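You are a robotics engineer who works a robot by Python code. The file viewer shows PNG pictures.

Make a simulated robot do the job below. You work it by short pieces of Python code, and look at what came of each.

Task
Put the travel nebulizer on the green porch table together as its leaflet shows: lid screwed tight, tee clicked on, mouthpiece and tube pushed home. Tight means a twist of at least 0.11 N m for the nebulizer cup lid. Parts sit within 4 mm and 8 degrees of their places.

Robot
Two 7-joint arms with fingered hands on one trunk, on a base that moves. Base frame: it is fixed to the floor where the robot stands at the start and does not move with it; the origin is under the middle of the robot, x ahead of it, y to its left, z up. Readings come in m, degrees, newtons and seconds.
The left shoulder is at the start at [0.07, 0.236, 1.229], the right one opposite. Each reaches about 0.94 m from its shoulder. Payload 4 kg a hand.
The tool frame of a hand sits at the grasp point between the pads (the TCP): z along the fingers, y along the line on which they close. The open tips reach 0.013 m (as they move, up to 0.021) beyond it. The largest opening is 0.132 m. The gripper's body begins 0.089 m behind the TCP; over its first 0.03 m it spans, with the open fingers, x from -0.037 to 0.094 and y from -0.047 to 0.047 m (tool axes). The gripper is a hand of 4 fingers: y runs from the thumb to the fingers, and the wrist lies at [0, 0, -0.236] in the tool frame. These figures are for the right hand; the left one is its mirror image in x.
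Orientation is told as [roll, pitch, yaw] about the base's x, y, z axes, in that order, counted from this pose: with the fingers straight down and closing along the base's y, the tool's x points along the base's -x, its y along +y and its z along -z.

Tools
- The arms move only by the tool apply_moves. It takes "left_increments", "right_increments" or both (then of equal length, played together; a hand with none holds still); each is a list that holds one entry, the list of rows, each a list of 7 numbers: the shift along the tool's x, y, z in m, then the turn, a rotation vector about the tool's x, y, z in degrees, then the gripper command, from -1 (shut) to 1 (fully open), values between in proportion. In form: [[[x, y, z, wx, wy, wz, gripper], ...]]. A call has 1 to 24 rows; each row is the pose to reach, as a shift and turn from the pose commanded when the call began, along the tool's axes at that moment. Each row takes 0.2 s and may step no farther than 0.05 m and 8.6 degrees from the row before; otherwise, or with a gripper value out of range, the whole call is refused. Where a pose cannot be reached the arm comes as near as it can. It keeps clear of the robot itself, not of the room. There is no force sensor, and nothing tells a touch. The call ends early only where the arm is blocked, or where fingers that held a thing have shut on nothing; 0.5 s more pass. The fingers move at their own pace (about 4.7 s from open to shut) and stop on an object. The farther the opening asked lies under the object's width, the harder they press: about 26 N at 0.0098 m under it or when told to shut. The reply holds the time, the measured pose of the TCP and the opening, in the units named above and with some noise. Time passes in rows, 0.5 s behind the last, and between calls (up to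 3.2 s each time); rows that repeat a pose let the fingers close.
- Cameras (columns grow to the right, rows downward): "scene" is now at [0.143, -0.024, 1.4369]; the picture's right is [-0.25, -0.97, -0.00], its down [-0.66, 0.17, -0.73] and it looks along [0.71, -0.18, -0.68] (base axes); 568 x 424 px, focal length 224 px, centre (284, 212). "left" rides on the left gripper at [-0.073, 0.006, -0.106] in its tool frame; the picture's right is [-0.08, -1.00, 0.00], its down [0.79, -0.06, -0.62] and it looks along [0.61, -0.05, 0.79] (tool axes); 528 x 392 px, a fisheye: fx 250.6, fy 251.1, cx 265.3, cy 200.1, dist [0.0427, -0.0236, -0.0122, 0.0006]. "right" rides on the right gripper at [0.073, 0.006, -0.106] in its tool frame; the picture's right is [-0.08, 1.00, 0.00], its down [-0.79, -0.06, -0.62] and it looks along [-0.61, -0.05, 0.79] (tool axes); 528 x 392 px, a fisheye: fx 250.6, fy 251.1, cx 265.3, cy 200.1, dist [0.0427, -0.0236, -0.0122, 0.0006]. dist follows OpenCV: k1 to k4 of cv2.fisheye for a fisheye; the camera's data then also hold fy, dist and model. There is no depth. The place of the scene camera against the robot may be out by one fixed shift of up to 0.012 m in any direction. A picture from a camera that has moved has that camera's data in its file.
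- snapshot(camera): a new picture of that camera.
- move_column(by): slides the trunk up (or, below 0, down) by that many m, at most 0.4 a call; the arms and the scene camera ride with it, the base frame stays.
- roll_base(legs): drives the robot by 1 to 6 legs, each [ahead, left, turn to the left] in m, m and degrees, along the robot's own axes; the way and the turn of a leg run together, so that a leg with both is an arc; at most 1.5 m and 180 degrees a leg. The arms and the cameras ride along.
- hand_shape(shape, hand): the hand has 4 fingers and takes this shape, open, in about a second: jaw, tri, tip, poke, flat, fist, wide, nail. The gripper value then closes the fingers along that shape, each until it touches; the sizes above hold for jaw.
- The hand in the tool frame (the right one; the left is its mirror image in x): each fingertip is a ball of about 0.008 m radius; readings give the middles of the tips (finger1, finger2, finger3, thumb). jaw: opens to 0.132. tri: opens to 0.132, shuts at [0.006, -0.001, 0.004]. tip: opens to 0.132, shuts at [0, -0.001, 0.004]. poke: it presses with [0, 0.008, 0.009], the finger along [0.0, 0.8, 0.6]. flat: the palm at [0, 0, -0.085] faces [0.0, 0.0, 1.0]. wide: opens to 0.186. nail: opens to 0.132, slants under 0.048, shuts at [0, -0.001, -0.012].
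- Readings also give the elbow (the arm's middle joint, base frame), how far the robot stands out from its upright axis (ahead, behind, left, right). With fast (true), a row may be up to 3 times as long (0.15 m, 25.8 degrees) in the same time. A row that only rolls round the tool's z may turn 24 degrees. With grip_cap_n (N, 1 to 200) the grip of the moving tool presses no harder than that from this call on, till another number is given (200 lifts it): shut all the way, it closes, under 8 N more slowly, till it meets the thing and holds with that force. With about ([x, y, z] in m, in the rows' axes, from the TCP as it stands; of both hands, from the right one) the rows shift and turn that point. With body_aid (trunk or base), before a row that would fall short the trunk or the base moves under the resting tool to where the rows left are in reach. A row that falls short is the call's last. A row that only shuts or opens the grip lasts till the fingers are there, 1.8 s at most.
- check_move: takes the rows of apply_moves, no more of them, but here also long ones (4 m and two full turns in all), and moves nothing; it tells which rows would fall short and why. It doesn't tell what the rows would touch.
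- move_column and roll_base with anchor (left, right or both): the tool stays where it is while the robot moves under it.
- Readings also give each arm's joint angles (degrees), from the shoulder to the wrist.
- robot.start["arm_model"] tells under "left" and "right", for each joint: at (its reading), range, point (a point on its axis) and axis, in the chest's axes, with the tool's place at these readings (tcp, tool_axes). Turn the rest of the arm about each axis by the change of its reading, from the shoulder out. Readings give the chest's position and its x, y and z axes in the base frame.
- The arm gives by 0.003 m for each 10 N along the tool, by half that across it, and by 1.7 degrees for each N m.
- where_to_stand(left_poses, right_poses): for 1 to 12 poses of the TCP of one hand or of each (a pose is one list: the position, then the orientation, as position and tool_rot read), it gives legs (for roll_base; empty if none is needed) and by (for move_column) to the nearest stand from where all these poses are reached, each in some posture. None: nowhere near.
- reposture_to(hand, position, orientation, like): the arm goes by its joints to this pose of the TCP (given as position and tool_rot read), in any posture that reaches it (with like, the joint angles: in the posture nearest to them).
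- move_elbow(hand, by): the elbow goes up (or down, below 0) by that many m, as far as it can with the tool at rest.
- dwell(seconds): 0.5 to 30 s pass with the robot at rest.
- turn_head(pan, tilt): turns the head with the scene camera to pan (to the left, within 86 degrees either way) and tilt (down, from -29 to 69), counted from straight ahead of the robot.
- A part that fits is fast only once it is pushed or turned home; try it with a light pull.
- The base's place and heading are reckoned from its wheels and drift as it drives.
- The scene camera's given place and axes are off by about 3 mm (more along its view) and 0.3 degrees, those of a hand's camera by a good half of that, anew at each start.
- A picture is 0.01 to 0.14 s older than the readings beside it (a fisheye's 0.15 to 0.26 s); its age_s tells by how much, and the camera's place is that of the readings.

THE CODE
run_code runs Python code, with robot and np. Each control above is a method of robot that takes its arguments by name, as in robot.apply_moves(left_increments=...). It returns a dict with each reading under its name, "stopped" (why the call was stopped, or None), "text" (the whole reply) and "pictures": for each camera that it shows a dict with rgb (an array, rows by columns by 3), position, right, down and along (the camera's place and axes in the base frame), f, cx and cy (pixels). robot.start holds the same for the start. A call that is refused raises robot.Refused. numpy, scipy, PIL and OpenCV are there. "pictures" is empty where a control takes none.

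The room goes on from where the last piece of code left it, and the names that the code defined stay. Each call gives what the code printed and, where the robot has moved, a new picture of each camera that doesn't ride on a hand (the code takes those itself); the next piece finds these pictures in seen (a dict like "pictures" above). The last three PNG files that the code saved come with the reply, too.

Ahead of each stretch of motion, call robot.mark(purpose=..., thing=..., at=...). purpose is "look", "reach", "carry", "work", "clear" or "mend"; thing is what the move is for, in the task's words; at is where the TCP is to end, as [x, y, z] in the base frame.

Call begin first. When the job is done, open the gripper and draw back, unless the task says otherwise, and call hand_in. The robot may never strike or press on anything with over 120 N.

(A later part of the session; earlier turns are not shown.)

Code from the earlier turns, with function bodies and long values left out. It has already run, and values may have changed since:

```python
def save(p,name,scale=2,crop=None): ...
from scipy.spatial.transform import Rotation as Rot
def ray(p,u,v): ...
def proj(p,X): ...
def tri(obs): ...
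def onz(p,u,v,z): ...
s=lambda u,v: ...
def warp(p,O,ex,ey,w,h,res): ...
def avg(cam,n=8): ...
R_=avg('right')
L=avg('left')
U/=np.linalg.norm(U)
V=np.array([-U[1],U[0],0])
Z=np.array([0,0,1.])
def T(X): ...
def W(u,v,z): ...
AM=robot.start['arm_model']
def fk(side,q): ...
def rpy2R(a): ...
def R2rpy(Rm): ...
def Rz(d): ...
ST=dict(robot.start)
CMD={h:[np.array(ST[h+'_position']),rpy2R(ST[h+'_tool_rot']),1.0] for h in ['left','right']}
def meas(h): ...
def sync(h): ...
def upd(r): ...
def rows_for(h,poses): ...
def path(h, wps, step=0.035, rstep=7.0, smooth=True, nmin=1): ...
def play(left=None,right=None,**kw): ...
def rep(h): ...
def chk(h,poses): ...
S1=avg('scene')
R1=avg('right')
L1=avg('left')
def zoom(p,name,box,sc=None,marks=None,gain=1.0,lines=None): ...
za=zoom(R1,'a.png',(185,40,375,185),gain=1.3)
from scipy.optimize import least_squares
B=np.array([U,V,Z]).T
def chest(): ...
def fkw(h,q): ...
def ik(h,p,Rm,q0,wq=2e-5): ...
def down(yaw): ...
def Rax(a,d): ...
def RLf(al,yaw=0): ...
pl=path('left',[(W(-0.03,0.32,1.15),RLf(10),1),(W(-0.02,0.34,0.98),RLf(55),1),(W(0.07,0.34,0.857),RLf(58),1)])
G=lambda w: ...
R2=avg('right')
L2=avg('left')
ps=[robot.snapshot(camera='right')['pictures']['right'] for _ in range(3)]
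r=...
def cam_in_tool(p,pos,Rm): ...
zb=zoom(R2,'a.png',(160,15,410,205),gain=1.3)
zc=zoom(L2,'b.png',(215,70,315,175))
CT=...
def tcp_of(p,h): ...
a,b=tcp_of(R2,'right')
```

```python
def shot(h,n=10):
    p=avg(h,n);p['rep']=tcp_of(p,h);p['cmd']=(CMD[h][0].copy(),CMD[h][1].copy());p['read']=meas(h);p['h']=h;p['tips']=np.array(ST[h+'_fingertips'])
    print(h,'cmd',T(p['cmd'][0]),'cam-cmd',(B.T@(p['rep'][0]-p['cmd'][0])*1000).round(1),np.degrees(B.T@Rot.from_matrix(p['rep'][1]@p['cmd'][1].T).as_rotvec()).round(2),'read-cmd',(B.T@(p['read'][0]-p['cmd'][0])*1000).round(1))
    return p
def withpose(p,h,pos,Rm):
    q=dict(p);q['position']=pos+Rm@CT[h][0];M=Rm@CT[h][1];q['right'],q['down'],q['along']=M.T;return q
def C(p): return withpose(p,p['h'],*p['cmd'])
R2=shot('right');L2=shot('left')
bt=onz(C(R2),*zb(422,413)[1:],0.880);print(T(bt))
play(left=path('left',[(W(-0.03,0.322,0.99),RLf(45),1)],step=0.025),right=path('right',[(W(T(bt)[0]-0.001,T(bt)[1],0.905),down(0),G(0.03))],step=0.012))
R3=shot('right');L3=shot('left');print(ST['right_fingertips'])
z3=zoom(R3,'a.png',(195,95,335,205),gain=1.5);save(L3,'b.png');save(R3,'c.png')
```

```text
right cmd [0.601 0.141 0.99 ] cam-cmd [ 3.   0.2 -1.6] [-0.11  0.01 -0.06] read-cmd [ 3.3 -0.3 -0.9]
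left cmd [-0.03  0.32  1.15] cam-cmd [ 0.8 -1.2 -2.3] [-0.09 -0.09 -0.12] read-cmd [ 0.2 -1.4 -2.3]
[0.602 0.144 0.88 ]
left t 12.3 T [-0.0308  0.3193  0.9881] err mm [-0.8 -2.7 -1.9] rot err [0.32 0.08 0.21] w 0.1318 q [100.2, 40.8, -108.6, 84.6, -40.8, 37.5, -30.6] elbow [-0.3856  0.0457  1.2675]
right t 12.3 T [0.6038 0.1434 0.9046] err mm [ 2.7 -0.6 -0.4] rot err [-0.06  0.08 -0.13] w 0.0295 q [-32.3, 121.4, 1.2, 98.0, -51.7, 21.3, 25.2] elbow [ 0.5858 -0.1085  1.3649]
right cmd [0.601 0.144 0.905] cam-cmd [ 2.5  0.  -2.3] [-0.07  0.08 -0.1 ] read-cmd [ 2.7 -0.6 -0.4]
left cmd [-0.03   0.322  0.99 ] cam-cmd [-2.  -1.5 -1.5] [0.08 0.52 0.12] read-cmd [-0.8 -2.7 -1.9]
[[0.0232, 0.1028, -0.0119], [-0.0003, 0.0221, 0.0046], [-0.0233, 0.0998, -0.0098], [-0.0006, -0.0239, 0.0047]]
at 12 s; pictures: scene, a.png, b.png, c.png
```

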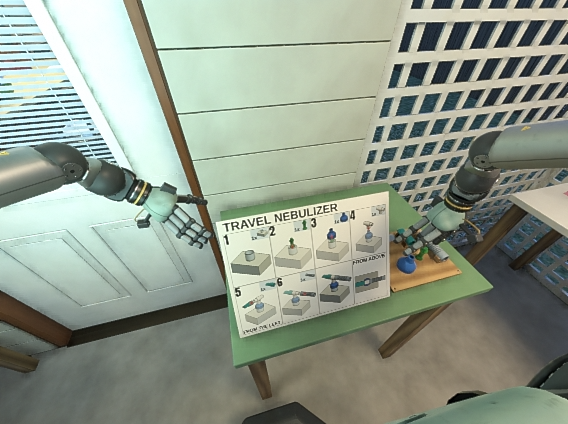

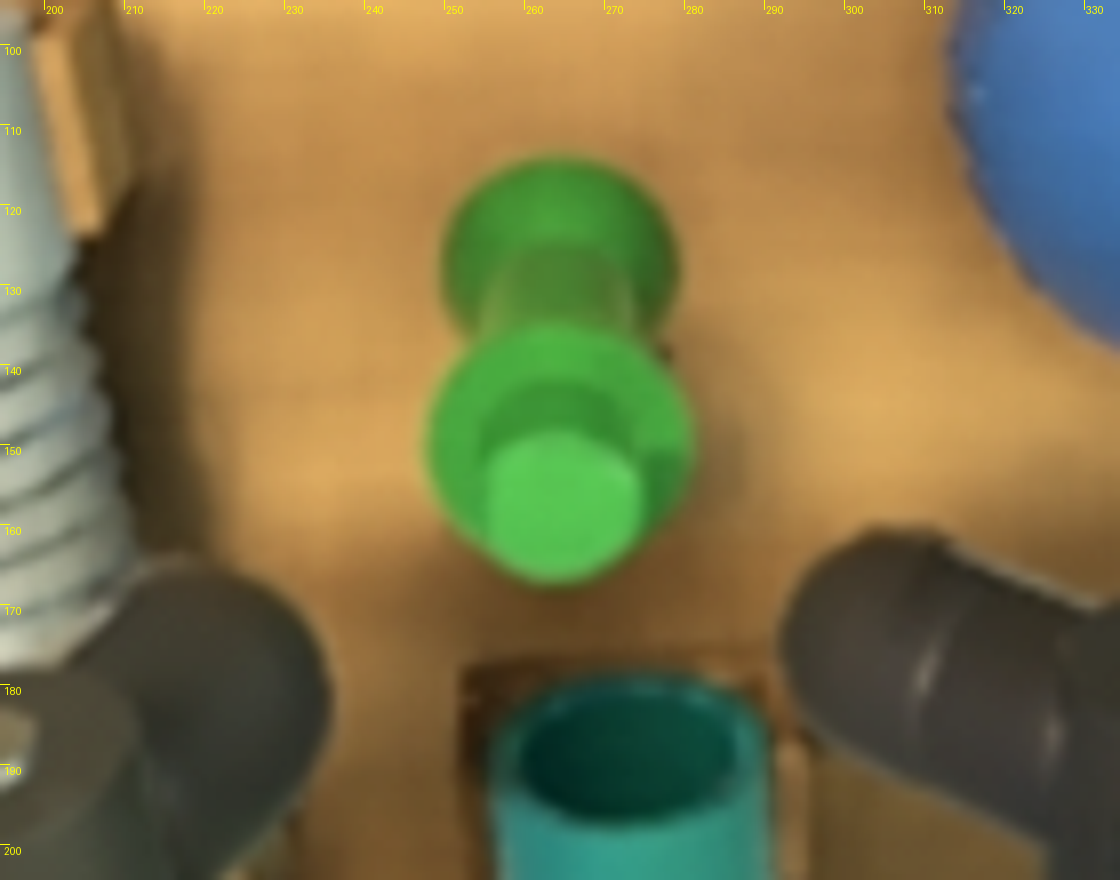

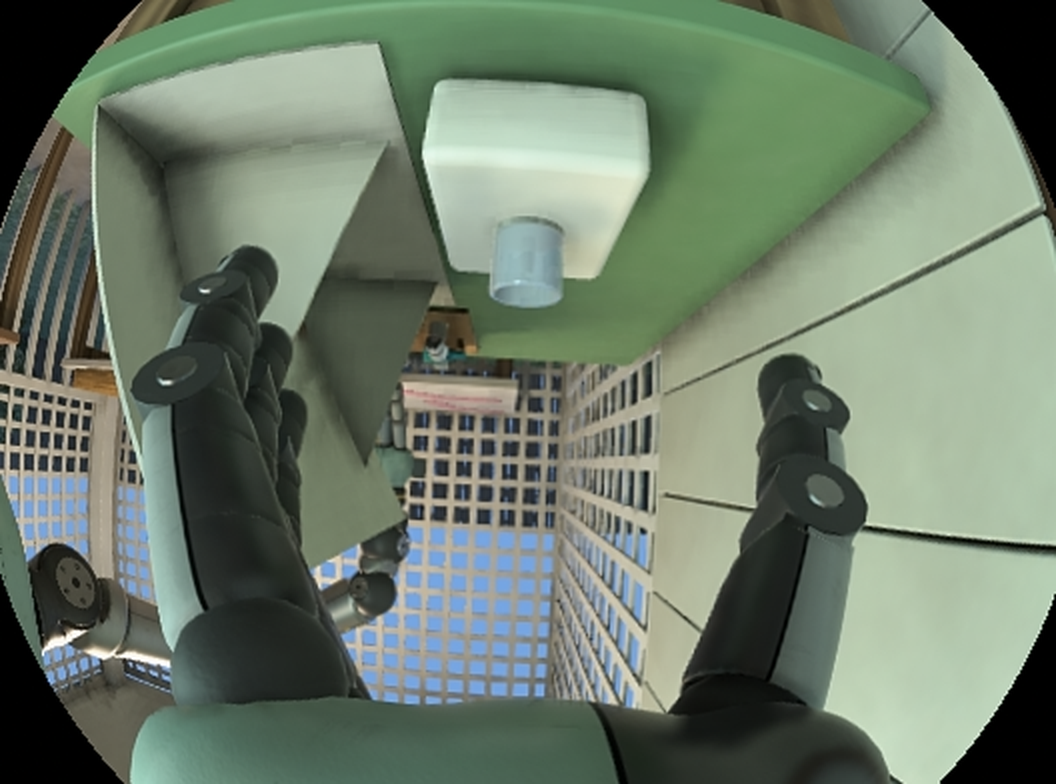

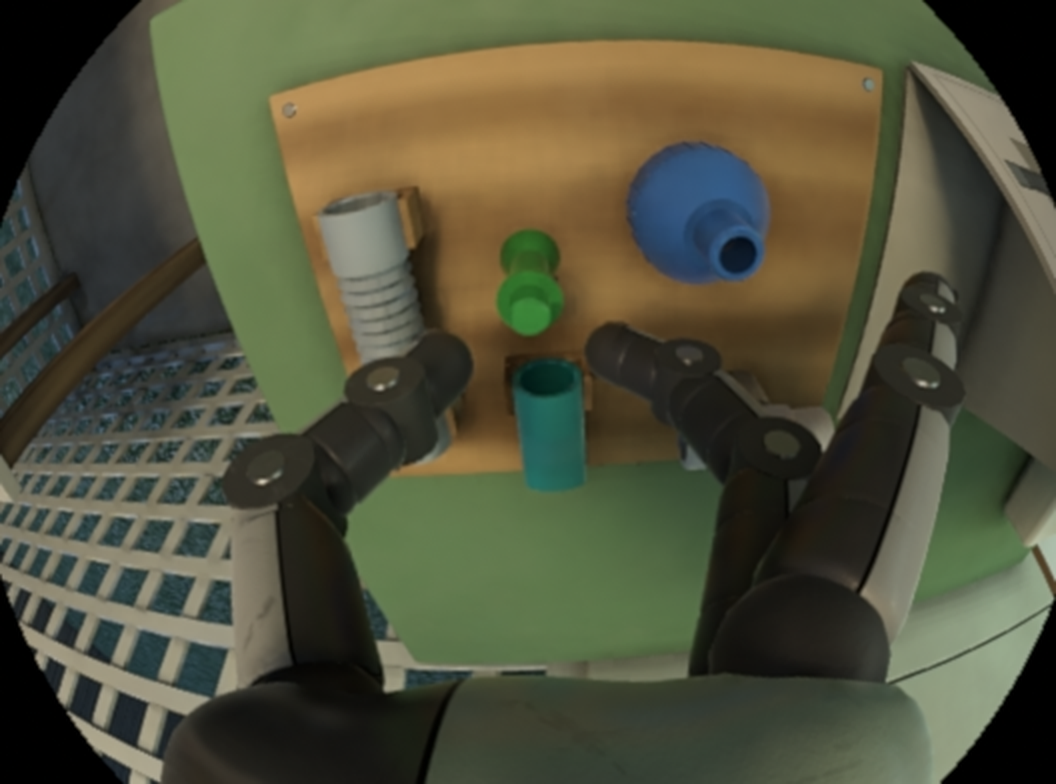

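```python
from scipy.ndimage import map_coordinates,gaussian_filter,gaussian_filter1d
def circ(c,r,ang,n=Z,ref=None):
    n=np.array(n,float)/np.linalg.norm(n)
    a=ref if ref is not None else (U if abs(n[2])>.7 else Z);a=a-(a@n)*n;a/=np.linalg.norm(a);b=np.cross(n,a);t=np.radians(ang)
    return np.array(c)+r*(np.cos(t)[:,None]*a+np.sin(t)[:,None]*b)
def edges(p,uv,rad=2.5,thr=3):
    img=p['rgb'].astype(float);tn=np.gradient(uv,axis=0);nr=np.c_[tn[:,1],-tn[:,0]];nr/=np.linalg.norm(nr,axis=1)[:,None]
    ss=np.arange(-rad-2,rad+2.01,0.1);out=[]
    for q,n in zip(uv,nr):
        t=np.array([-n[1],n[0]]);pr=0
        for k in (-1,0,1):
            xy=q+k*t*.7+ss[:,None]*n
            pr=pr+np.stack([map_coordinates(img[...,c],[xy[:,1],xy[:,0]],order=1) for c in range(3)],1)/3
        g=np.linalg.norm(gaussian_filter1d(pr,6,axis=0,order=1),axis=1)[20:-20]*10;i=g.argmax()
        if 0<i<len(g)-1 and g[i]>thr: out.append(q+ss[20+i]*n)
    return np.array(out).reshape(-1,2)
def fitc(p,c,r,a0=0,a1=360,n=Z,rad=2.5,it=3,fixr=False,thr=3):
    # circle in the plane through c with normal n
    n=np.array(n,float);c=np.array(c,float)
    a=U if abs(n[2])>.7 else Z;a=a-(a@n)*n;a/=np.linalg.norm(a);b=np.cross(n,a)
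    for k in range(it):
        e=edges(p,proj(p,circ(c,r,np.linspace(a0,a1,48),n)),rad if k==0 else min(rad,1.5),thr)
        X=[]
        for u,v in e:
            o,d=ray(p,u,v);X.append(o+d*((c-o)@n)/(d@n)-c)
        X=np.array(X)@np.array([a,b]).T
        s_=least_squares(lambda x:np.hypot(X[:,0]-x[0],X[:,1]-x[1])-(r if fixr else x[2]),[0,0,r],loss='soft_l1',f_scale=0.0002)
        c=c+s_.x[0]*a+s_.x[1]*b;r=r if fixr else s_.x[2]
    return c,r,np.std(s_.fun),len(e)
def pc(n,x): print(n,T(x[0]),'r %.4f sd %.4f n %d'%x[1:]);return x
for p,q in [(R2,zb(422,413)),(R3,z3(563,505))]:
    pc('top',fitc(C(p),onz(C(p),*q[1:],0.88),0.006))
for p,q in [(R2,zb(421,357)),(R3,z3(560,270))]:
    pc('foot',fitc(C(p),onz(C(p),*q[1:],0.83),0.0115,180,360))
for p,q in [(R2,zb(422,400)),(R3,z3(560,445))]:
    pc('disc',fitc(C(p),onz(C(p),*q[1:],0.87),0.0105,150,390))
for p,q in [(R2,zb(707,326)),(R3,(0,369,127))]:
    pc('lid hole',fitc(C(p),onz(C(p),*q[1:],0.88),0.0058))
for p,q in [(R2,zb(665,285)),(R3,(0,349,106))]:
    pc('lid',fitc(C(p),onz(C(p),*q[1:],0.843),0.0255))
pc('knob base',fitc(C(R3),onz(C(R3),*z3(557,450)[1:],0.87),0.006,190,350))
def blob(p,u,v,r=4):
    y,x=np.mgrid[int(v)-r:int(v)+r+2,int(u)-r:int(u)+r+2];a=p['rgb'][y,x].astype(float);w=a[...,2]/a[...,0];w=np.clip(w-np.median(w)-.03,0,None);return (w*x).sum()/w.sum(),(w*y).sum()/w.sum()
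for a,b in [(zb(929,88),(434,42)),(zb(70,133),(144.5,54.5))]:
    X,e=tri([(C(R2),*blob(*a,5)),(C(R3),*blob(R3,*b,6))]);print('screw',T(X),e)
zl3=zoom(L3,'a.png',(195,30,335,190))
```

```text
top [0.6024 0.1451 0.88  ] r 0.0065 sd 0.0004 n 43
top [0.6022 0.1423 0.88  ] r 0.0063 sd 0.0002 n 42
foot [0.6023 0.1451 0.83  ] r 0.0119 sd 0.0001 n 48
foot [0.6022 0.1434 0.83  ] r 0.0115 sd 0.0001 n 48
disc [0.6023 0.1442 0.87  ] r 0.0107 sd 0.0002 n 48
disc [0.602  0.1422 0.87  ] r 0.0104 sd 0.0001 n 48
lid hole [0.5381 0.1269 0.88  ] r 0.0058 sd 0.0001 n 48
lid hole [0.5403 0.1252 0.88  ] r 0.0058 sd 0.0000 n 48
lid [0.5384 0.1264 0.843 ] r 0.0267 sd 0.0007 n 47
lid [0.5417 0.1236 0.843 ] r 0.0257 sd 0.0005 n 28
knob base [0.6023 0.1425 0.87  ] r 0.0062 sd 0.0001 n 48
screw [0.4529 0.0705 0.8093] [0.0003, 0.0003]
screw [0.6944 0.0734 0.8075] [0.0002, 0.0002]
at 12 s; pictures: a.png
```

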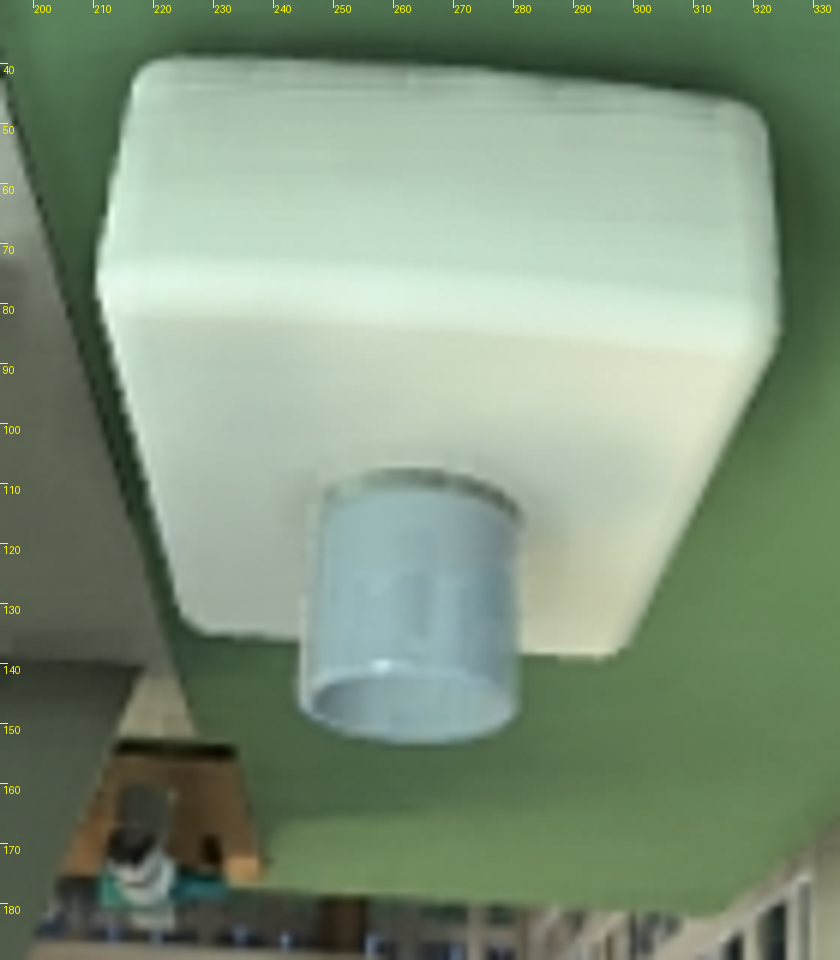

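```python
R3b=shot('right');print(R3b['age_s'],R3['age_s'],R2['age_s'])
print(blob(R3,434,42,6),blob(R3b,434,42,6),blob(R3,144.5,54.5,6),blob(R3b,144.5,54.5,6))
print(blob(*zb(929,88),5),zb(929,88)[1:],blob(*zb(70,133),5),zb(70,133)[1:])
r=upd(robot.dwell(seconds=0.5));print(r['time_s'])
R3c=shot('right');L3c=shot('left');print(blob(R3c,434,42,6),blob(R3c,144.5,54.5,6))
z3=zoom(R3c,'a.png',(195,95,335,205),gain=1.5);zl3=zoom(L3c,'b.png',(195,30,335,190))
```

```text
right cmd [0.601 0.144 0.905] cam-cmd [ 2.5  0.  -2.3] [-0.07  0.08 -0.1 ] read-cmd [ 2.7 -0.6 -0.4]
0.254 0.254 0.253
(np.float64(433.87426574881135), np.float64(41.75743587948918)) (np.float64(433.89052883931134), np.float64(41.754960663479736)) (np.float64(144.2800753270415), np.float64(54.36752099851044)) (np.float64(144.29482225814783), np.float64(54.35585938731571))
(np.float64(391.9867421640969), np.float64(36.300147616466504)) (391.75, 36.5) (np.float64(176.92234694164947), np.float64(47.97062193842398)) (177.0, 47.75)
12.8
right cmd [0.601 0.144 0.905] cam-cmd [ 2.4  0.2 -2.1] [-0.05  0.09 -0.07] read-cmd [ 2.7 -0.5 -0.1]
left cmd [-0.03   0.322  0.99 ] cam-cmd [-2.1 -1.3 -1.4] [0.06 0.56 0.16] read-cmd [-1.1 -2.5 -1.8]
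(np.float64(437.1052000434542), np.float64(41.36206889626336)) (np.float64(140.7673912685229), np.float64(54.16024576437545))
at 13 s; pictures: scene, a.png, b.png
```

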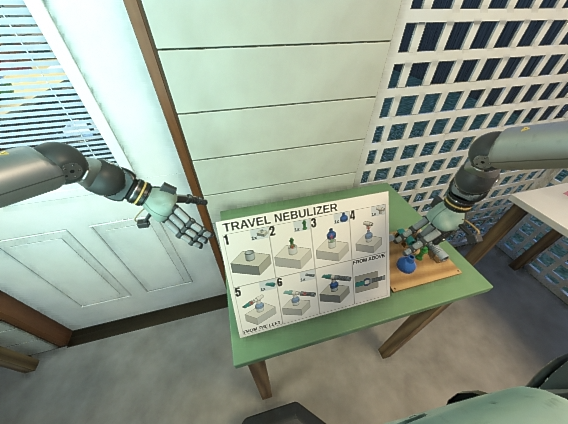

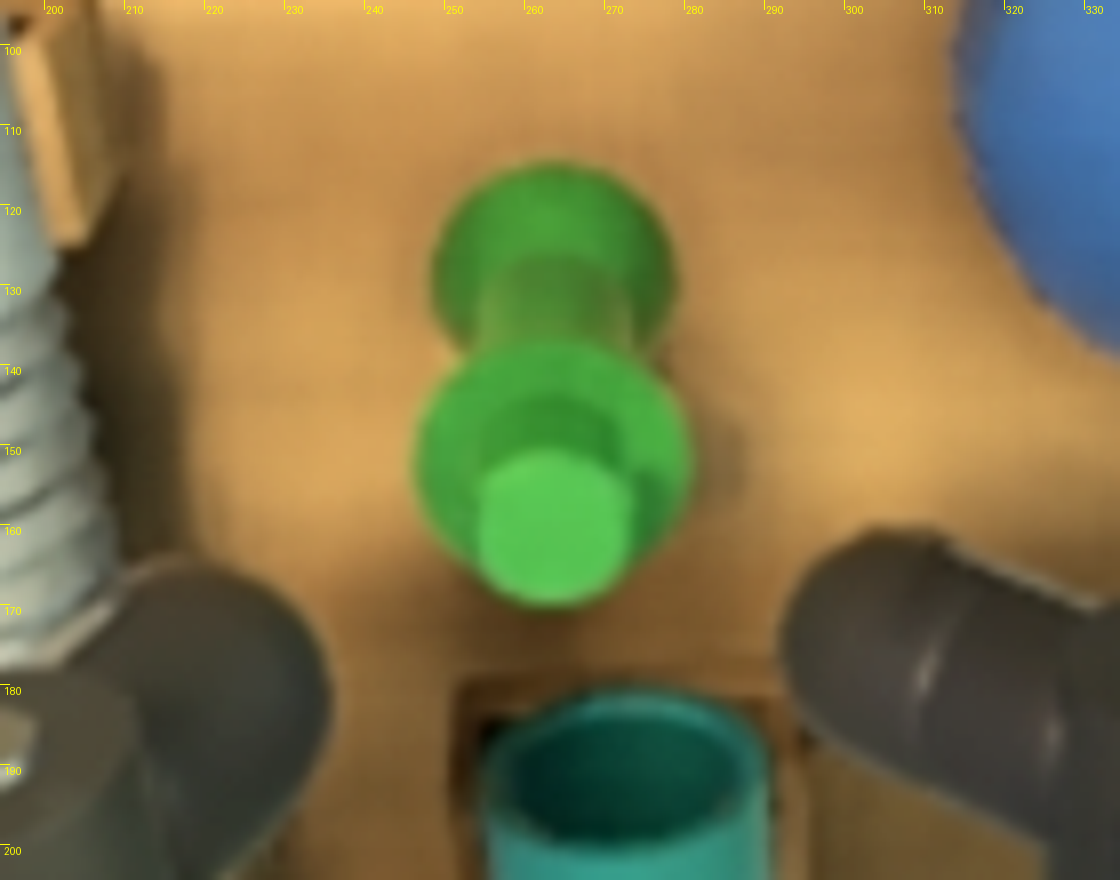

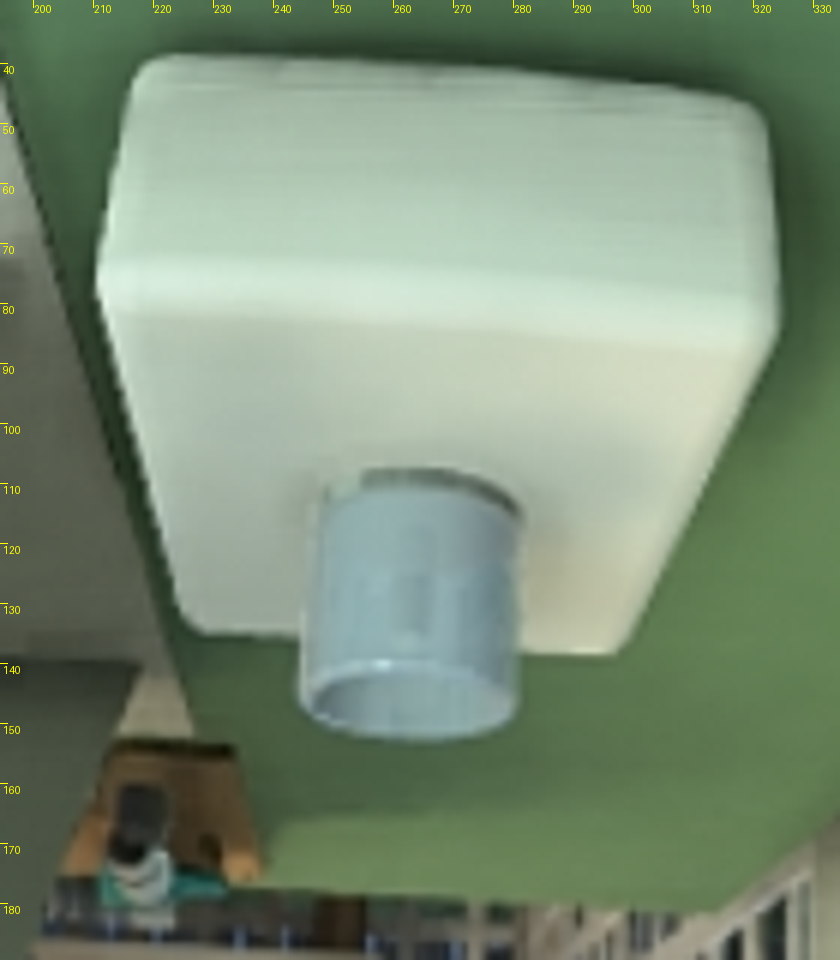

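```python
R3=R3c;L3=L3c
for p,q in [(R2,zb(422,413)),(R3,z3(556,527))]:
    pc('top',fitc(C(p),onz(C(p),*q[1:],0.88),0.006))
for p,q in [(R2,zb(421,357)),(R3,z3(555,275))]:
    pc('foot',fitc(C(p),onz(C(p),*q[1:],0.83),0.0115,180,360))
for p,q in [(R2,zb(422,400)),(R3,z3(555,460))]:
    pc('disc',fitc(C(p),onz(C(p),*q[1:],0.87),0.0105,150,390))
for p,q in [(R2,zb(707,326)),(R3,(0,372,128))]:
    pc('lid hole',fitc(C(p),onz(C(p),*q[1:],0.88),0.0058))
pc('knob base',fitc(C(R3),onz(C(R3),*z3(555,468)[1:],0.87),0.006,190,350))
for a,b in [(zb(929,88),(437,41)),(zb(70,133),(141,54.5))]:
    X,e=tri([(C(R2),*blob(*a,5)),(C(R3),*blob(R3,*b,6))]);print('screw',T(X),e)
    X,e=tri([((R2),*blob(*a,5)),((R3),*blob(R3,*b,6))]);print('screw rep',T(X),e)
S3=avg('scene');zs=zoom(S3,'a.png',(380,205,480,295),marks=[R3['rep'][0]+R3['rep'][1]@t for t in R3['tips']])
zoom(R3,'b.png',(300,55,400,155),gain=1.6)
```

```text
top [0.6024 0.1451 0.88  ] r 0.0065 sd 0.0004 n 43
top [0.6028 0.144  0.88  ] r 0.0064 sd 0.0003 n 44
foot [0.6023 0.1451 0.83  ] r 0.0119 sd 0.0001 n 48
foot [0.6028 0.1442 0.83  ] r 0.0117 sd 0.0001 n 48
disc [0.6023 0.1442 0.87  ] r 0.0107 sd 0.0002 n 48
disc [0.6027 0.1439 0.87  ] r 0.0108 sd 0.0001 n 48
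lid hole [0.5381 0.1269 0.88  ] r 0.0058 sd 0.0001 n 48
lid hole [0.5386 0.1264 0.88  ] r 0.0060 sd 0.0000 n 48
knob base [0.6027 0.1434 0.87  ] r 0.0059 sd 0.0001 n 48
screw [0.4611 0.07   0.8257] [0.0002, 0.0002]
screw rep [0.4648 0.0701 0.826 ] [0.0, 0.0]
screw [0.6872 0.0727 0.8284] [0.0002, 0.0002]
screw rep [0.6922 0.0727 0.8206] [0.0001, 0.0001]
at 13 s; pictures: a.png, b.png
```

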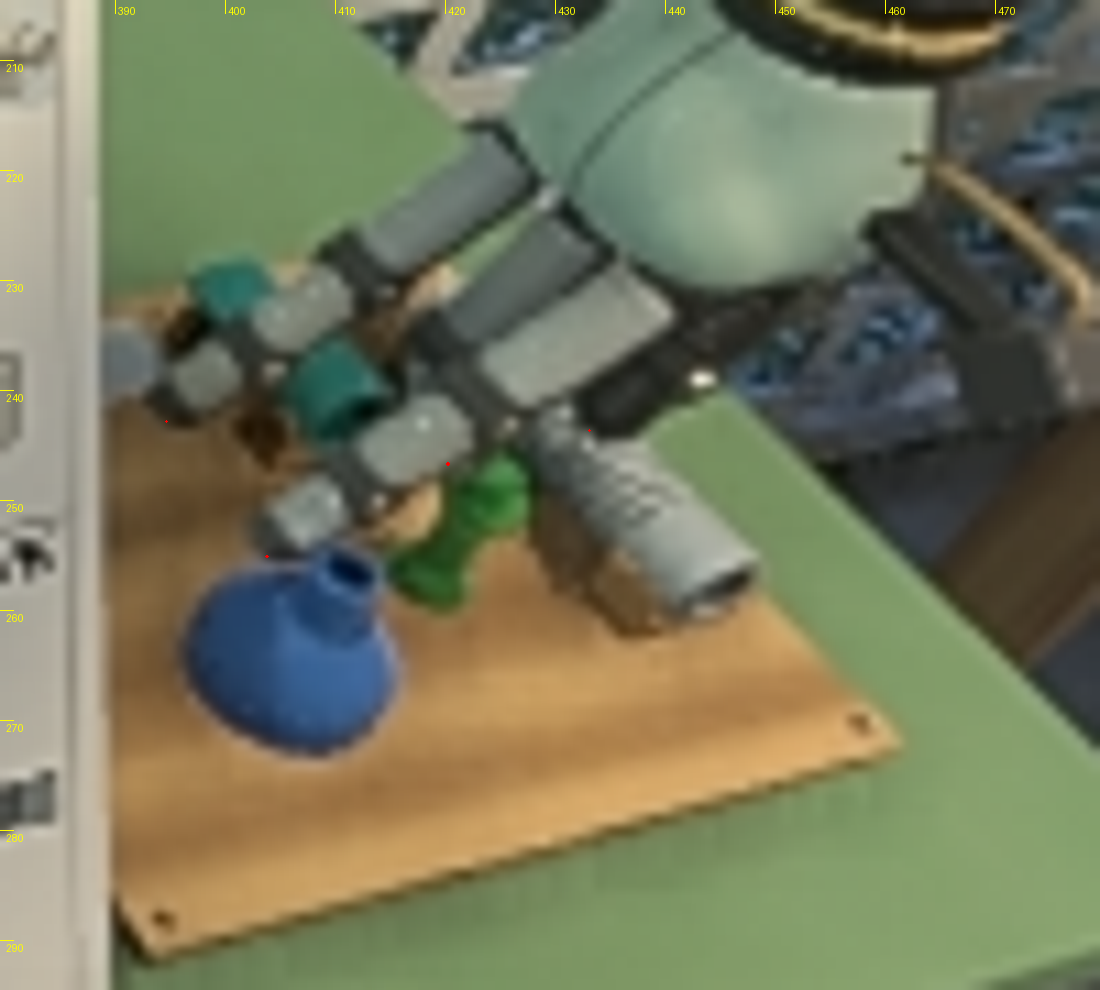

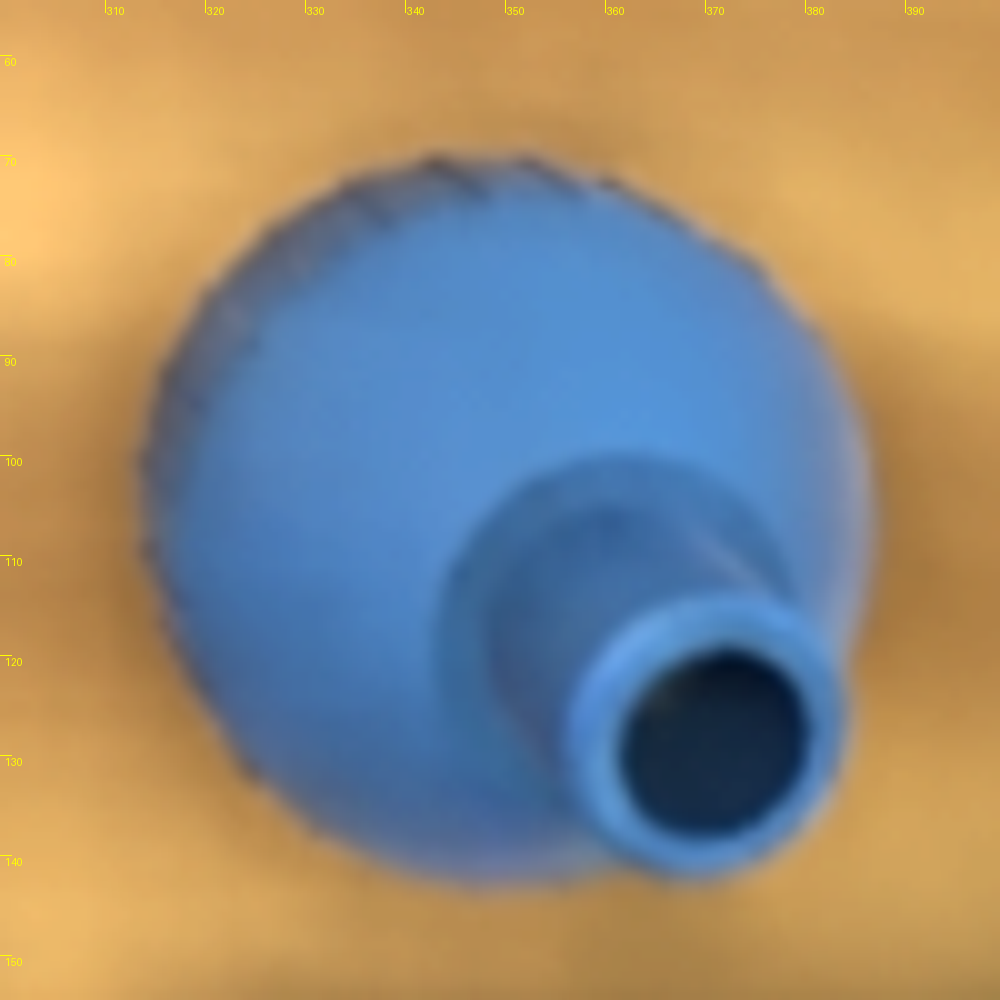

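```python
_path=path
def path(h,wps,settle=True,**kw):
    ps=_path(h,wps,**kw)
    if settle:   # gentle ending
        prev=ps[-2] if len(ps)>1 else CMD[h]
        p=ps[-1];rv=Rot.from_matrix(prev[1]@p[1].T).as_rotvec()
        ps=ps[:-1]+[(p[0]+0.03*(prev[0]-p[0]),Rot.from_rotvec(0.03*rv).as_matrix()@p[1],p[2]),p]
    return ps
def grip(h,g,cap=None,n=1):
    kw={} if cap is None else {'grip_cap_n':cap}
    r=play(**{h:[(CMD[h][0],CMD[h][1],g)]*n},**kw);print(ST[h+'_fingertips']);return r
robot.mark(purpose='reach',thing='baffle',at=W(0.6018,0.1452,0.879).tolist())
play(right=path('right',[(W(0.6018,0.1452,0.879),down(0),G(0.022))],step=0.01))
R4=shot('right');print(R4['tips'])
z4=zoom(R4,'a.png',(205,110,325,215),gain=1.5,marks=[R4['rep'][0]+R4['rep'][1]@t for t in R4['tips']])
pc('top',fitc(C(R4),W(0.6028,0.1455,0.8775),0.006));pc('foot',fitc(C(R4),W(0.6028,0.1455,0.827),0.012,180,360));pc('disc',fitc(C(R4),W(0.6028,0.1455,0.867),0.011,150,390));pc('lid hole',fitc(C(R4),W(0.5375,0.1275,0.8775),0.006))
for a,X in [(zb(929,88),W(0.4615,0.07,0.827)),(zb(70,133),W(0.688,0.0727,0.827))]:
    X,e=tri([(C(p),*blob(p,*proj(C(p),X),6)) for p in (R2,R3,R4)]);print('screw',T(X),e)
```

```text
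right t 14.0 T [0.6046 0.1447 0.8796] err mm [ 2.8 -0.5  0.6] rot err [-0.06  0.08 -0.03] w 0.021 q [-37.1, 120.9, 2.7, 96.8, -49.1, 19.8, 25.6] elbow [ 0.5901 -0.1016  1.3519]
right cmd [0.6018 0.1452 0.879 ] cam-cmd [ 2.9 -0.8 -0.1] [-0.1   0.05  0.  ] read-cmd [ 2.8 -0.5  0.6]
[[ 0.0236  0.1022 -0.0117]
 [-0.0004  0.0186  0.0054]
 [-0.0235  0.1019 -0.0101]
 [ 0.0003 -0.0202  0.0026]]
top [0.603  0.1453 0.8775] r 0.0065 sd 0.0002 n 46
foot [0.6028 0.1457 0.827 ] r 0.0119 sd 0.0001 n 48
disc [0.6028 0.1453 0.867 ] r 0.0109 sd 0.0003 n 48
lid hole [0.5376 0.1278 0.8775] r 0.0061 sd 0.0000 n 48
screw [0.4543 0.0697 0.8172] [0.0006, 0.0005, 0.0006]
screw [0.6937 0.0726 0.8155] [0.0006, 0.0, 0.0006]
at 14 s; pictures: scene, a.png
```

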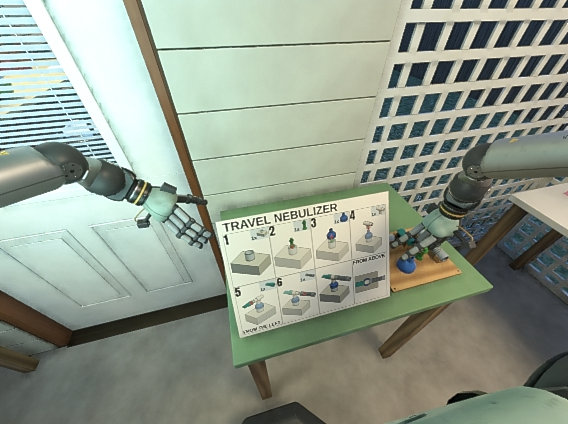

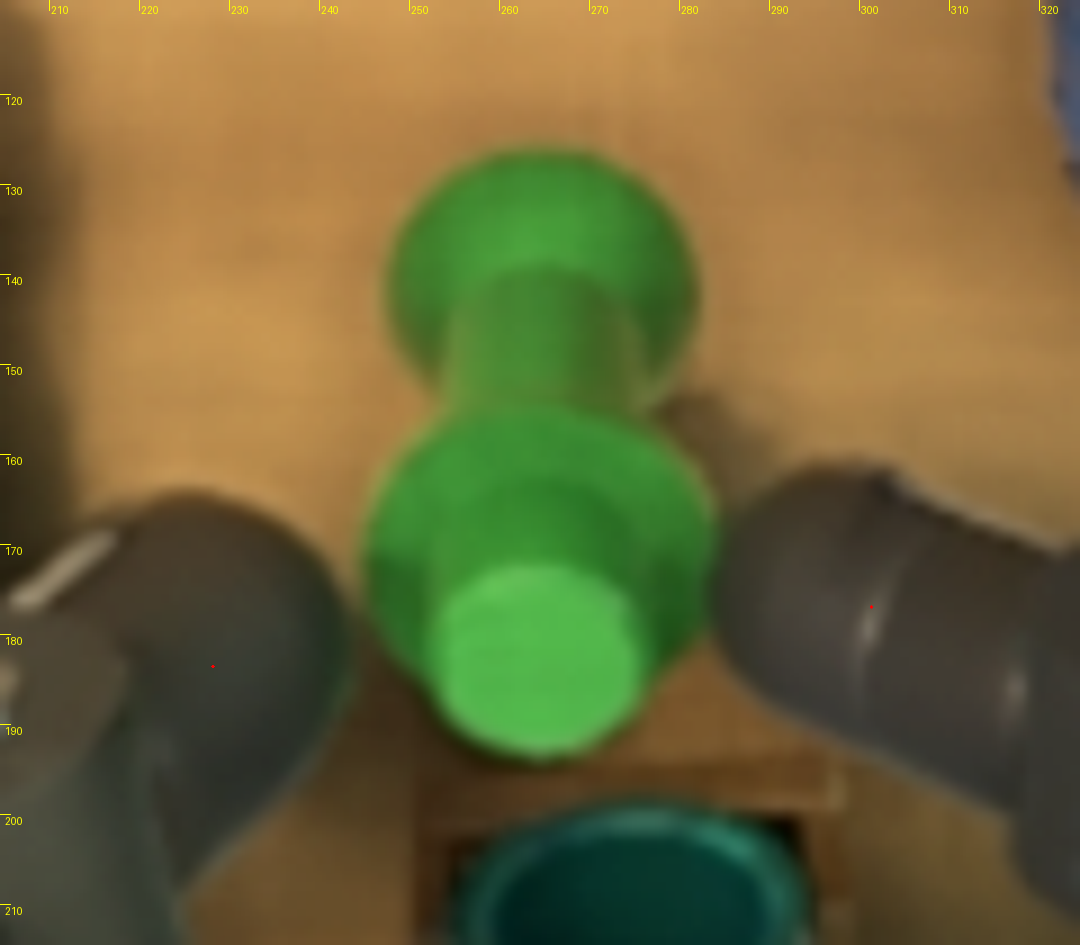

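```python
grip('right',-1,8)
R5=shot('right');zoom(R5,'a.png',(205,110,325,215),gain=1.5)
if ST['right_gripper_width']>0.006:
    robot.mark(purpose='carry',thing='baffle',at=W(0.122,0.32,0.925).tolist())
    play(right=path('right',[(W(0.6018,0.1452,0.93),None)],step=0.02))
    R6=shot('right');z6=zoom(R6,'b.png',(205,110,325,215),gain=1.5)
for z in [0.90,0.905,0.91]:
    pc('rim L3',fitc(L3,onz(*zl3(410,700),z),0.0205,-80,80,fixr=True));print(T(onz(*zl3(410,700),z)),T(onz(L2,*zc(428,690)[1:],z)))
for z in [0.818,0.822]: print([T(onz(*zl3(*q),z)) for q in [(170,56),(440,67),(720,97)]])
for z in [0.866,0.87]: print([T(onz(*zl3(*q),z)) for q in [(250,636),(580,654),(420,468),(130,430),(700,500)]])
```

```text
right t 15.3 T [0.6036 0.1451 0.8796] err mm [ 1.8 -0.1  0.6] rot err [-0.06  0.08 -0.03] w 0.0103 q [-37.1, 120.9, 2.7, 96.7, -49.1, 19.9, 25.5] elbow [ 0.5901 -0.1016  1.3519]
[[0.0229, 0.0951, -0.0064], [0.0, 0.0118, 0.0052], [-0.0233, 0.0954, -0.0057], [0.0001, -0.0151, 0.0043]]
right cmd [0.6018 0.1452 0.879 ] cam-cmd [ 3.7  0.1 -0.7] [-0.01  0.09 -0.03] read-cmd [ 1.8 -0.1  0.6]
right t 16.6 T [0.6052 0.1441 0.929 ] err mm [ 3.4 -1.1 -1. ] rot err [-0.06  0.08 -0.03] w 0.0107 q [-28.4, 122.3, 0.3, 98.3, -54.2, 23.3, 24.4] elbow [ 0.5863 -0.1184  1.3755]
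right cmd [0.6018 0.1452 0.93  ] cam-cmd [ 2.8 -0.7 -1.5] [ 0.    0.08 -0.03] read-cmd [ 3.4 -1.1 -1. ]
rim L3 [0.163  0.3214 0.9   ] r 0.0205 sd 0.0011 n 48
[0.1553 0.3235 0.9   ] [0.1254 0.3211 0.9   ]
rim L3 [0.1478 0.321  0.905 ] r 0.0205 sd 0.0009 n 48
[0.1414 0.3231 0.905 ] [0.1218 0.3209 0.905 ]
rim L3 [0.1325 0.3212 0.91  ] r 0.0205 sd 0.0006 n 48
[0.1275 0.3227 0.91  ] [0.1181 0.3208 0.91  ]
[array([0.0474, 0.2714, 0.818 ]), array([0.0471, 0.3188, 0.818 ]), array([0.0466, 0.3684, 0.818 ])]
[array([0.0432, 0.2722, 0.822 ]), array([0.0429, 0.3187, 0.822 ]), array([0.0424, 0.3673, 0.822 ])]
[array([0.2082, 0.2826, 0.866 ]), array([0.2047, 0.3682, 0.866 ]), array([0.1117, 0.3215, 0.866 ]), array([0.1022, 0.2645, 0.866 ]), array([0.1142, 0.3789, 0.866 ])]
[array([0.1982, 0.2834, 0.87  ]), array([0.1948, 0.3668, 0.87  ]), array([0.1043, 0.3213, 0.87  ]), array([0.0951, 0.2658, 0.87  ]), array([0.1068, 0.3771, 0.87  ])]
at 17 s; pictures: scene, a.png, b.png
```

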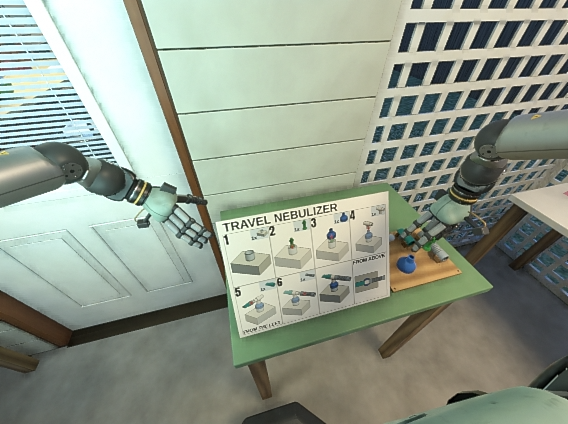

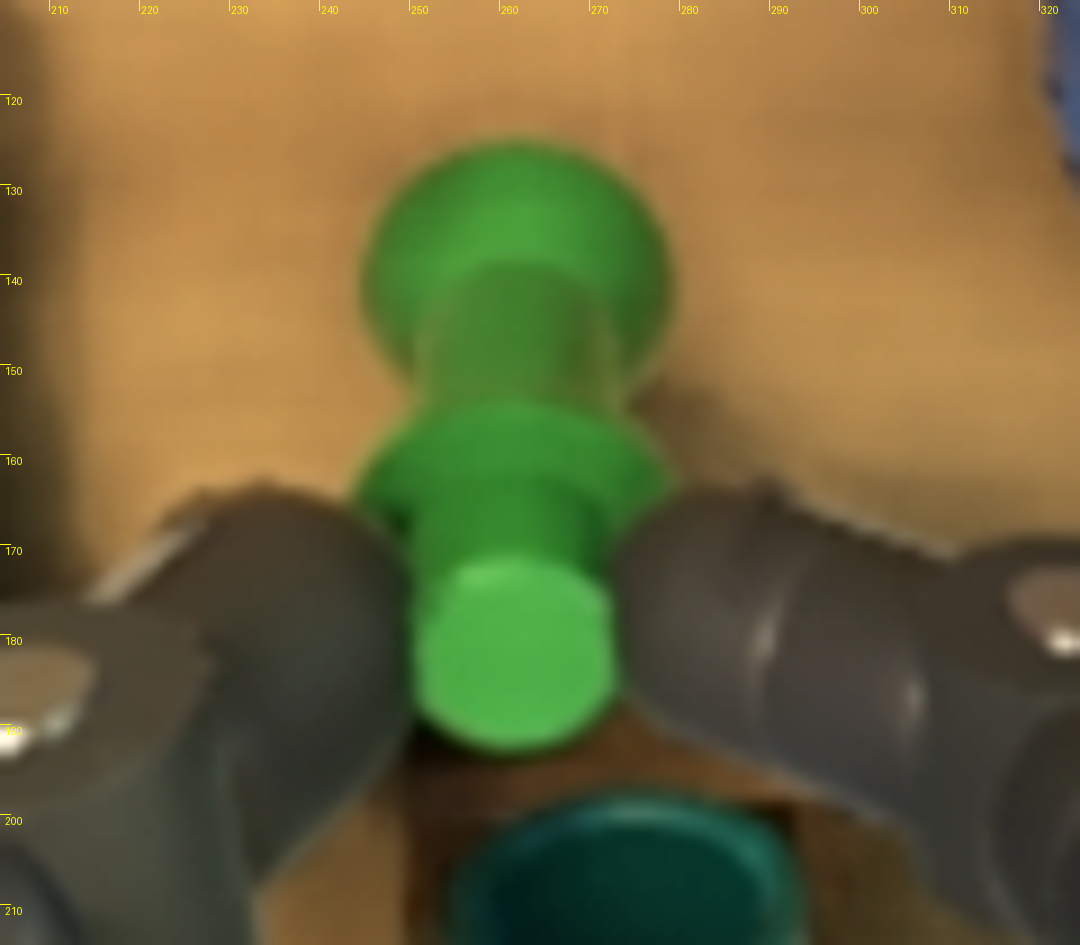

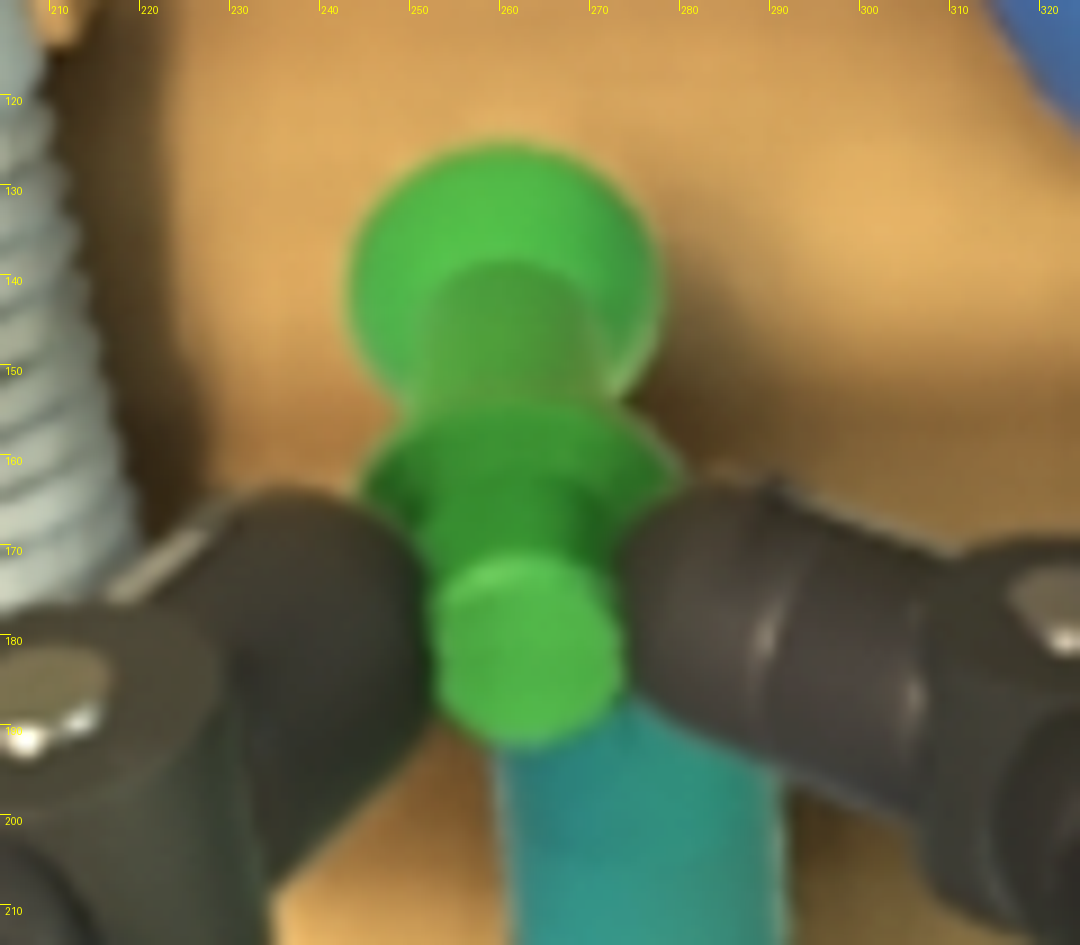

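```python
def onplane(p,u,v,c,n):
    o,d=ray(p,u,v);return o+d*((np.array(c)-o)@n)/(d@n)
a,b=R3['rep']
for q in [(1065,415),(1045,345),(990,425),(1090,300),(925,160)]:
    print(b.T@(onplane(*zs(*q),a+b@[0,0.006,0],b[:,1])-a))
print('TL',T(tri([(S1,215.5,221.5),(L1,287,4)])[0]),'TR',T(tri([(S1,387.5,190.5),(L3,200,261)])[0]))
print('strut foot',T(onz(L3,194,71,0.822)),T(onz(L3,218,141,0.822)),'foot',T(onz(L3,189,21,0.822)))
print('strut2 top',T(onplane(L3,183,231,W(0.36,0,0),U)))
pr=path('right',[(W(0.57,0.32,1.02),down(25)),(W(0.42,0.35,1.03),down(50)),(W(0.125,0.325,1.0),down(125))],step=0.04,rstep=8)
chk('right',pr)
q=np.array(ST['right_joint angles'])
for p_,Rm,_ in pr[::3]+[(W(0.123,0.321,0.92),down(125),0)]:
    q,e=ik('right',p_,Rm,q);pts=fkw('right',q)[2];print(q.round(0),round(e,4),T(pts[3]),T(pts[4]))
```

```text
[ 0.0938  0.006  -0.1236]
[ 0.0822  0.006  -0.1332]
[ 0.0846  0.006  -0.1091]
[ 0.0829  0.006  -0.1483]
[ 0.0405  0.006  -0.1485]
TL [0.0162 0.1984 1.0945] TR [0.4372 0.2002 1.0921]
strut foot [0.1026 0.2304 0.822 ] [0.3554 0.2313 0.822 ] foot [0.0157 0.2412 0.822 ]
strut2 top [0.36   0.1723 1.0196]
right hand would fall short: row 10, 11, 12, 13, 14, 15, 16, 17, 18, 19, 20, 21 (row 10: joint 1, 2, 5 at its end (1 is at the shoulder); short by 0.034 m and 7.0 degrees; another posture of the arm reaches the last pose; with body_aid the robot looks for a place from which the rows are in reach)
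right fingertips at the last pose, as now bent (base frame): [[0.711, -0.093, 0.996], [0.708, -0.023, 0.995], [0.664, -0.092, 1.001], [0.715, 0.001, 0.997]]
[-32. 125.   3.  96. -53.  26.  23.] 0.0 [ 0.5734 -0.0993  1.3823] [0.5678 0.1472 1.2457]
[-44. 141.   8.  77. -48.  43.  13.] 0.0 [ 0.5054 -0.0187  1.4007] [0.534  0.2365 1.2846]
[-59. 146.  34.  56. -73.  41. -17.] 0.0001 [0.47   0.0366 1.3592] [0.4715 0.3155 1.3187]
[-65. 146.  58.  63. -83.  26. -27.] 0.0099 [0.4626 0.0488 1.3426] [0.3847 0.3195 1.333 ]
[-65. 146.  64.  77. -80.  22. -34.] 0.0255 [0.4612 0.0492 1.3437] [0.316  0.2902 1.3283]
[-65. 146.  67.  89. -74.  19. -43.] 0.0554 [0.4607 0.0489 1.3451] [0.268  0.2531 1.3201]
[-65. 146.  69.  98. -67.  17. -55.] 0.0966 [0.4604 0.0487 1.3459] [0.2386 0.2193 1.3117]
[-65. 146.  58. 103. -54.  13. -55.] 0.1169 [0.4626 0.0496 1.3405] [0.2482 0.2088 1.2504]
at 17 s; pictures: scene
```

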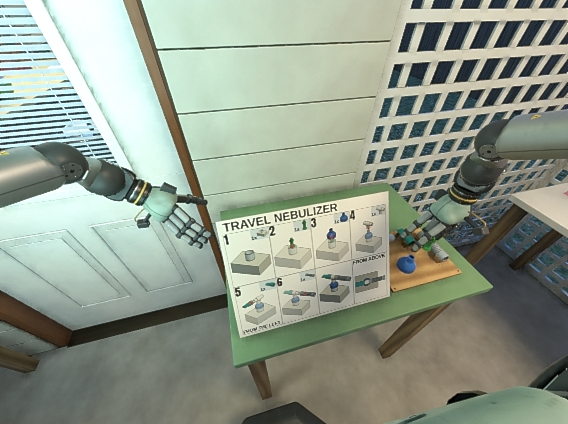

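```python
def ikfix(h,p,Rm,q0,j,val):
    rg=np.array(AM[h]['range'],float);q0=np.clip(q0,rg[:,0]+1.1,rg[:,1]-1.1)
    def f(q):
        a,b,_=fkw(h,q);return np.r_[a-p,0.3*Rot.from_matrix(b@Rm.T).as_rotvec(),1e-2*(q[j]-val)]
    s_=least_squares(f,q0,bounds=(rg[:,0]+1,rg[:,1]-1));return s_.x,np.linalg.norm(s_.fun[:6])
def leafdist(X):
    t=T(X);a=np.array([0.053,0.828]);b=np.array([0.203,1.094]);s_=np.clip((t[1:]-a)@(b-a)/((b-a)@(b-a)),0,1)
    return np.hypot(np.linalg.norm(t[1:]-a-s_*(b-a)),t[0]-np.clip(t[0],0.015,0.44))
def armclear(h,q):
    pts=fkw(h,q)[2];return min(leafdist(pts[i]+(pts[i+1]-pts[i])*s_) for i in (3,4,5) for s_ in np.linspace(0,1,15))
for n,p_,y in [('cup',W(0.123,0.321,0.915),90),('cup hi',W(0.123,0.321,1.02),90),('mouth',W(0.04,0.321,0.98),90),('via',W(0.5,0.33,1.03),45),('via2',W(0.58,0.15,1.2),0),('lid',W(0.54,0.127,0.845),0),('tube',W(0.657,0.16,0.86),0)]:
    for q3 in [145,130,115,100]:
        q,e=ikfix('right',p_,down(y),np.array([120,20,q3,70,-60,-50,0.]),2,q3)
        print(n,q.round(0),round(e,4),T(fkw('right',q)[2][3]),round(armclear('right',q),3))
```

```text
cup [104. -22. 145.  43.  70.  46.  70.] 0.0459 [0.177  0.0936 1.2808] 0.152
cup [ 97. -22. 130.  29.  83.  37.  85.] 0.0437 [0.1826 0.0991 1.2484] 0.14
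cup [ 92. -22. 116.  23.  83.  24.  88.] 0.0574 [0.1865 0.101  1.2251] 0.121
cup [  58.  -22.   96.   80.  -76. -114.  171.] 0.3187 [0.1892 0.0485 1.0468] 0.001
cup hi [114. -22. 145.  43.  83.  49.  80.] 0.0362 [0.1769 0.0789 1.3381] 0.194
cup hi [109. -22. 132.  39.  83.  36.  77.] 0.0627 [0.1819 0.0884 1.3132] 0.196
cup hi [101. -22. 117.  28.  83.  24.  84.] 0.1024 [0.1861 0.0975 1.2757] 0.183
cup hi [  64.  -22.   95.   80.  -73. -114.  171.] 0.3513 [0.1893 0.068  1.0814] 0.001
mouth [100. -22. 146.  19.  83.  51.  95.] 0.0372 [0.1767 0.0963 1.2591] 0.163
mouth [ 96. -22. 131.  13.  83.  38.  98.] 0.0639 [0.1822 0.0994 1.24  ] 0.148
mouth [ 92. -22. 116.   5.  83.  24. 105.] 0.0842 [0.1865 0.101  1.227 ] 0.138
mouth [  62.  -22.   94.   69.  -69. -114.  171.] 0.3769 [0.1893 0.0609 1.0675] 0.004
via [127.   7. 145.  70.  42.  53.  53.] 0.0 [0.3501 0.0574 1.4132] 0.183
via [120.   3. 130.  62.  66.  45.  70.] 0.0 [0.3353 0.0784 1.3804] 0.183
via [112.   2. 115.  55.  83.  33.  81.] 0.0 [0.3293 0.0939 1.346 ] 0.183
via [107.  -8. 101.  67.  83.  18.  76.] 0.0329 [0.2698 0.1024 1.3248] 0.159
via2 [166.  11. 145.  95.  -2.  67.  52.] 0.0 [ 0.3753 -0.1241  1.5484] 0.324
via2 [158.   5. 130.  93.  34.  65.  73.] 0.0 [ 0.3427 -0.0846  1.5395] 0.324
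via2 [147.   1. 115.  88.  65.  58.  90.] 0.0 [ 0.3267 -0.0341  1.5127] 0.324
via2 [137.  -2. 100.  87.  83.  47.  96.] 0.0105 [0.307  0.0095 1.479 ] 0.32
lid [125.  14. 145. 108.  22.  17.  65.] 0.0 [0.3911 0.0563 1.3963] 0.105
lid [113.   2. 130. 107.  45.  12.  75.] 0.0 [0.3252 0.0948 1.3446] 0.105
lid [101.  -6. 115. 104.  64.   4.  83.] 0.0 [0.2836 0.1131 1.2781] 0.105
lid [ 88. -10. 100. 102.  80.  -4.  88.] 0.0 [0.2633 0.1153 1.2091] 0.105
tube [124.  29. 145.  87.  18.  32.  58.] 0.0 [0.4727 0.0278 1.3722] 0.217
tube [113.  19. 130.  84.  44.  26.  73.] 0.0 [0.4282 0.0699 1.3349] 0.209
tube [101.  13. 115.  80.  65.  16.  86.] 0.0 [0.3986 0.0955 1.2796] 0.179
tube [ 90.  11. 100.  75.  80.   2.  94.] 0.0 [0.3843 0.1038 1.2207] 0.143
at 17 s; pictures: none, as the robot has not moved
```

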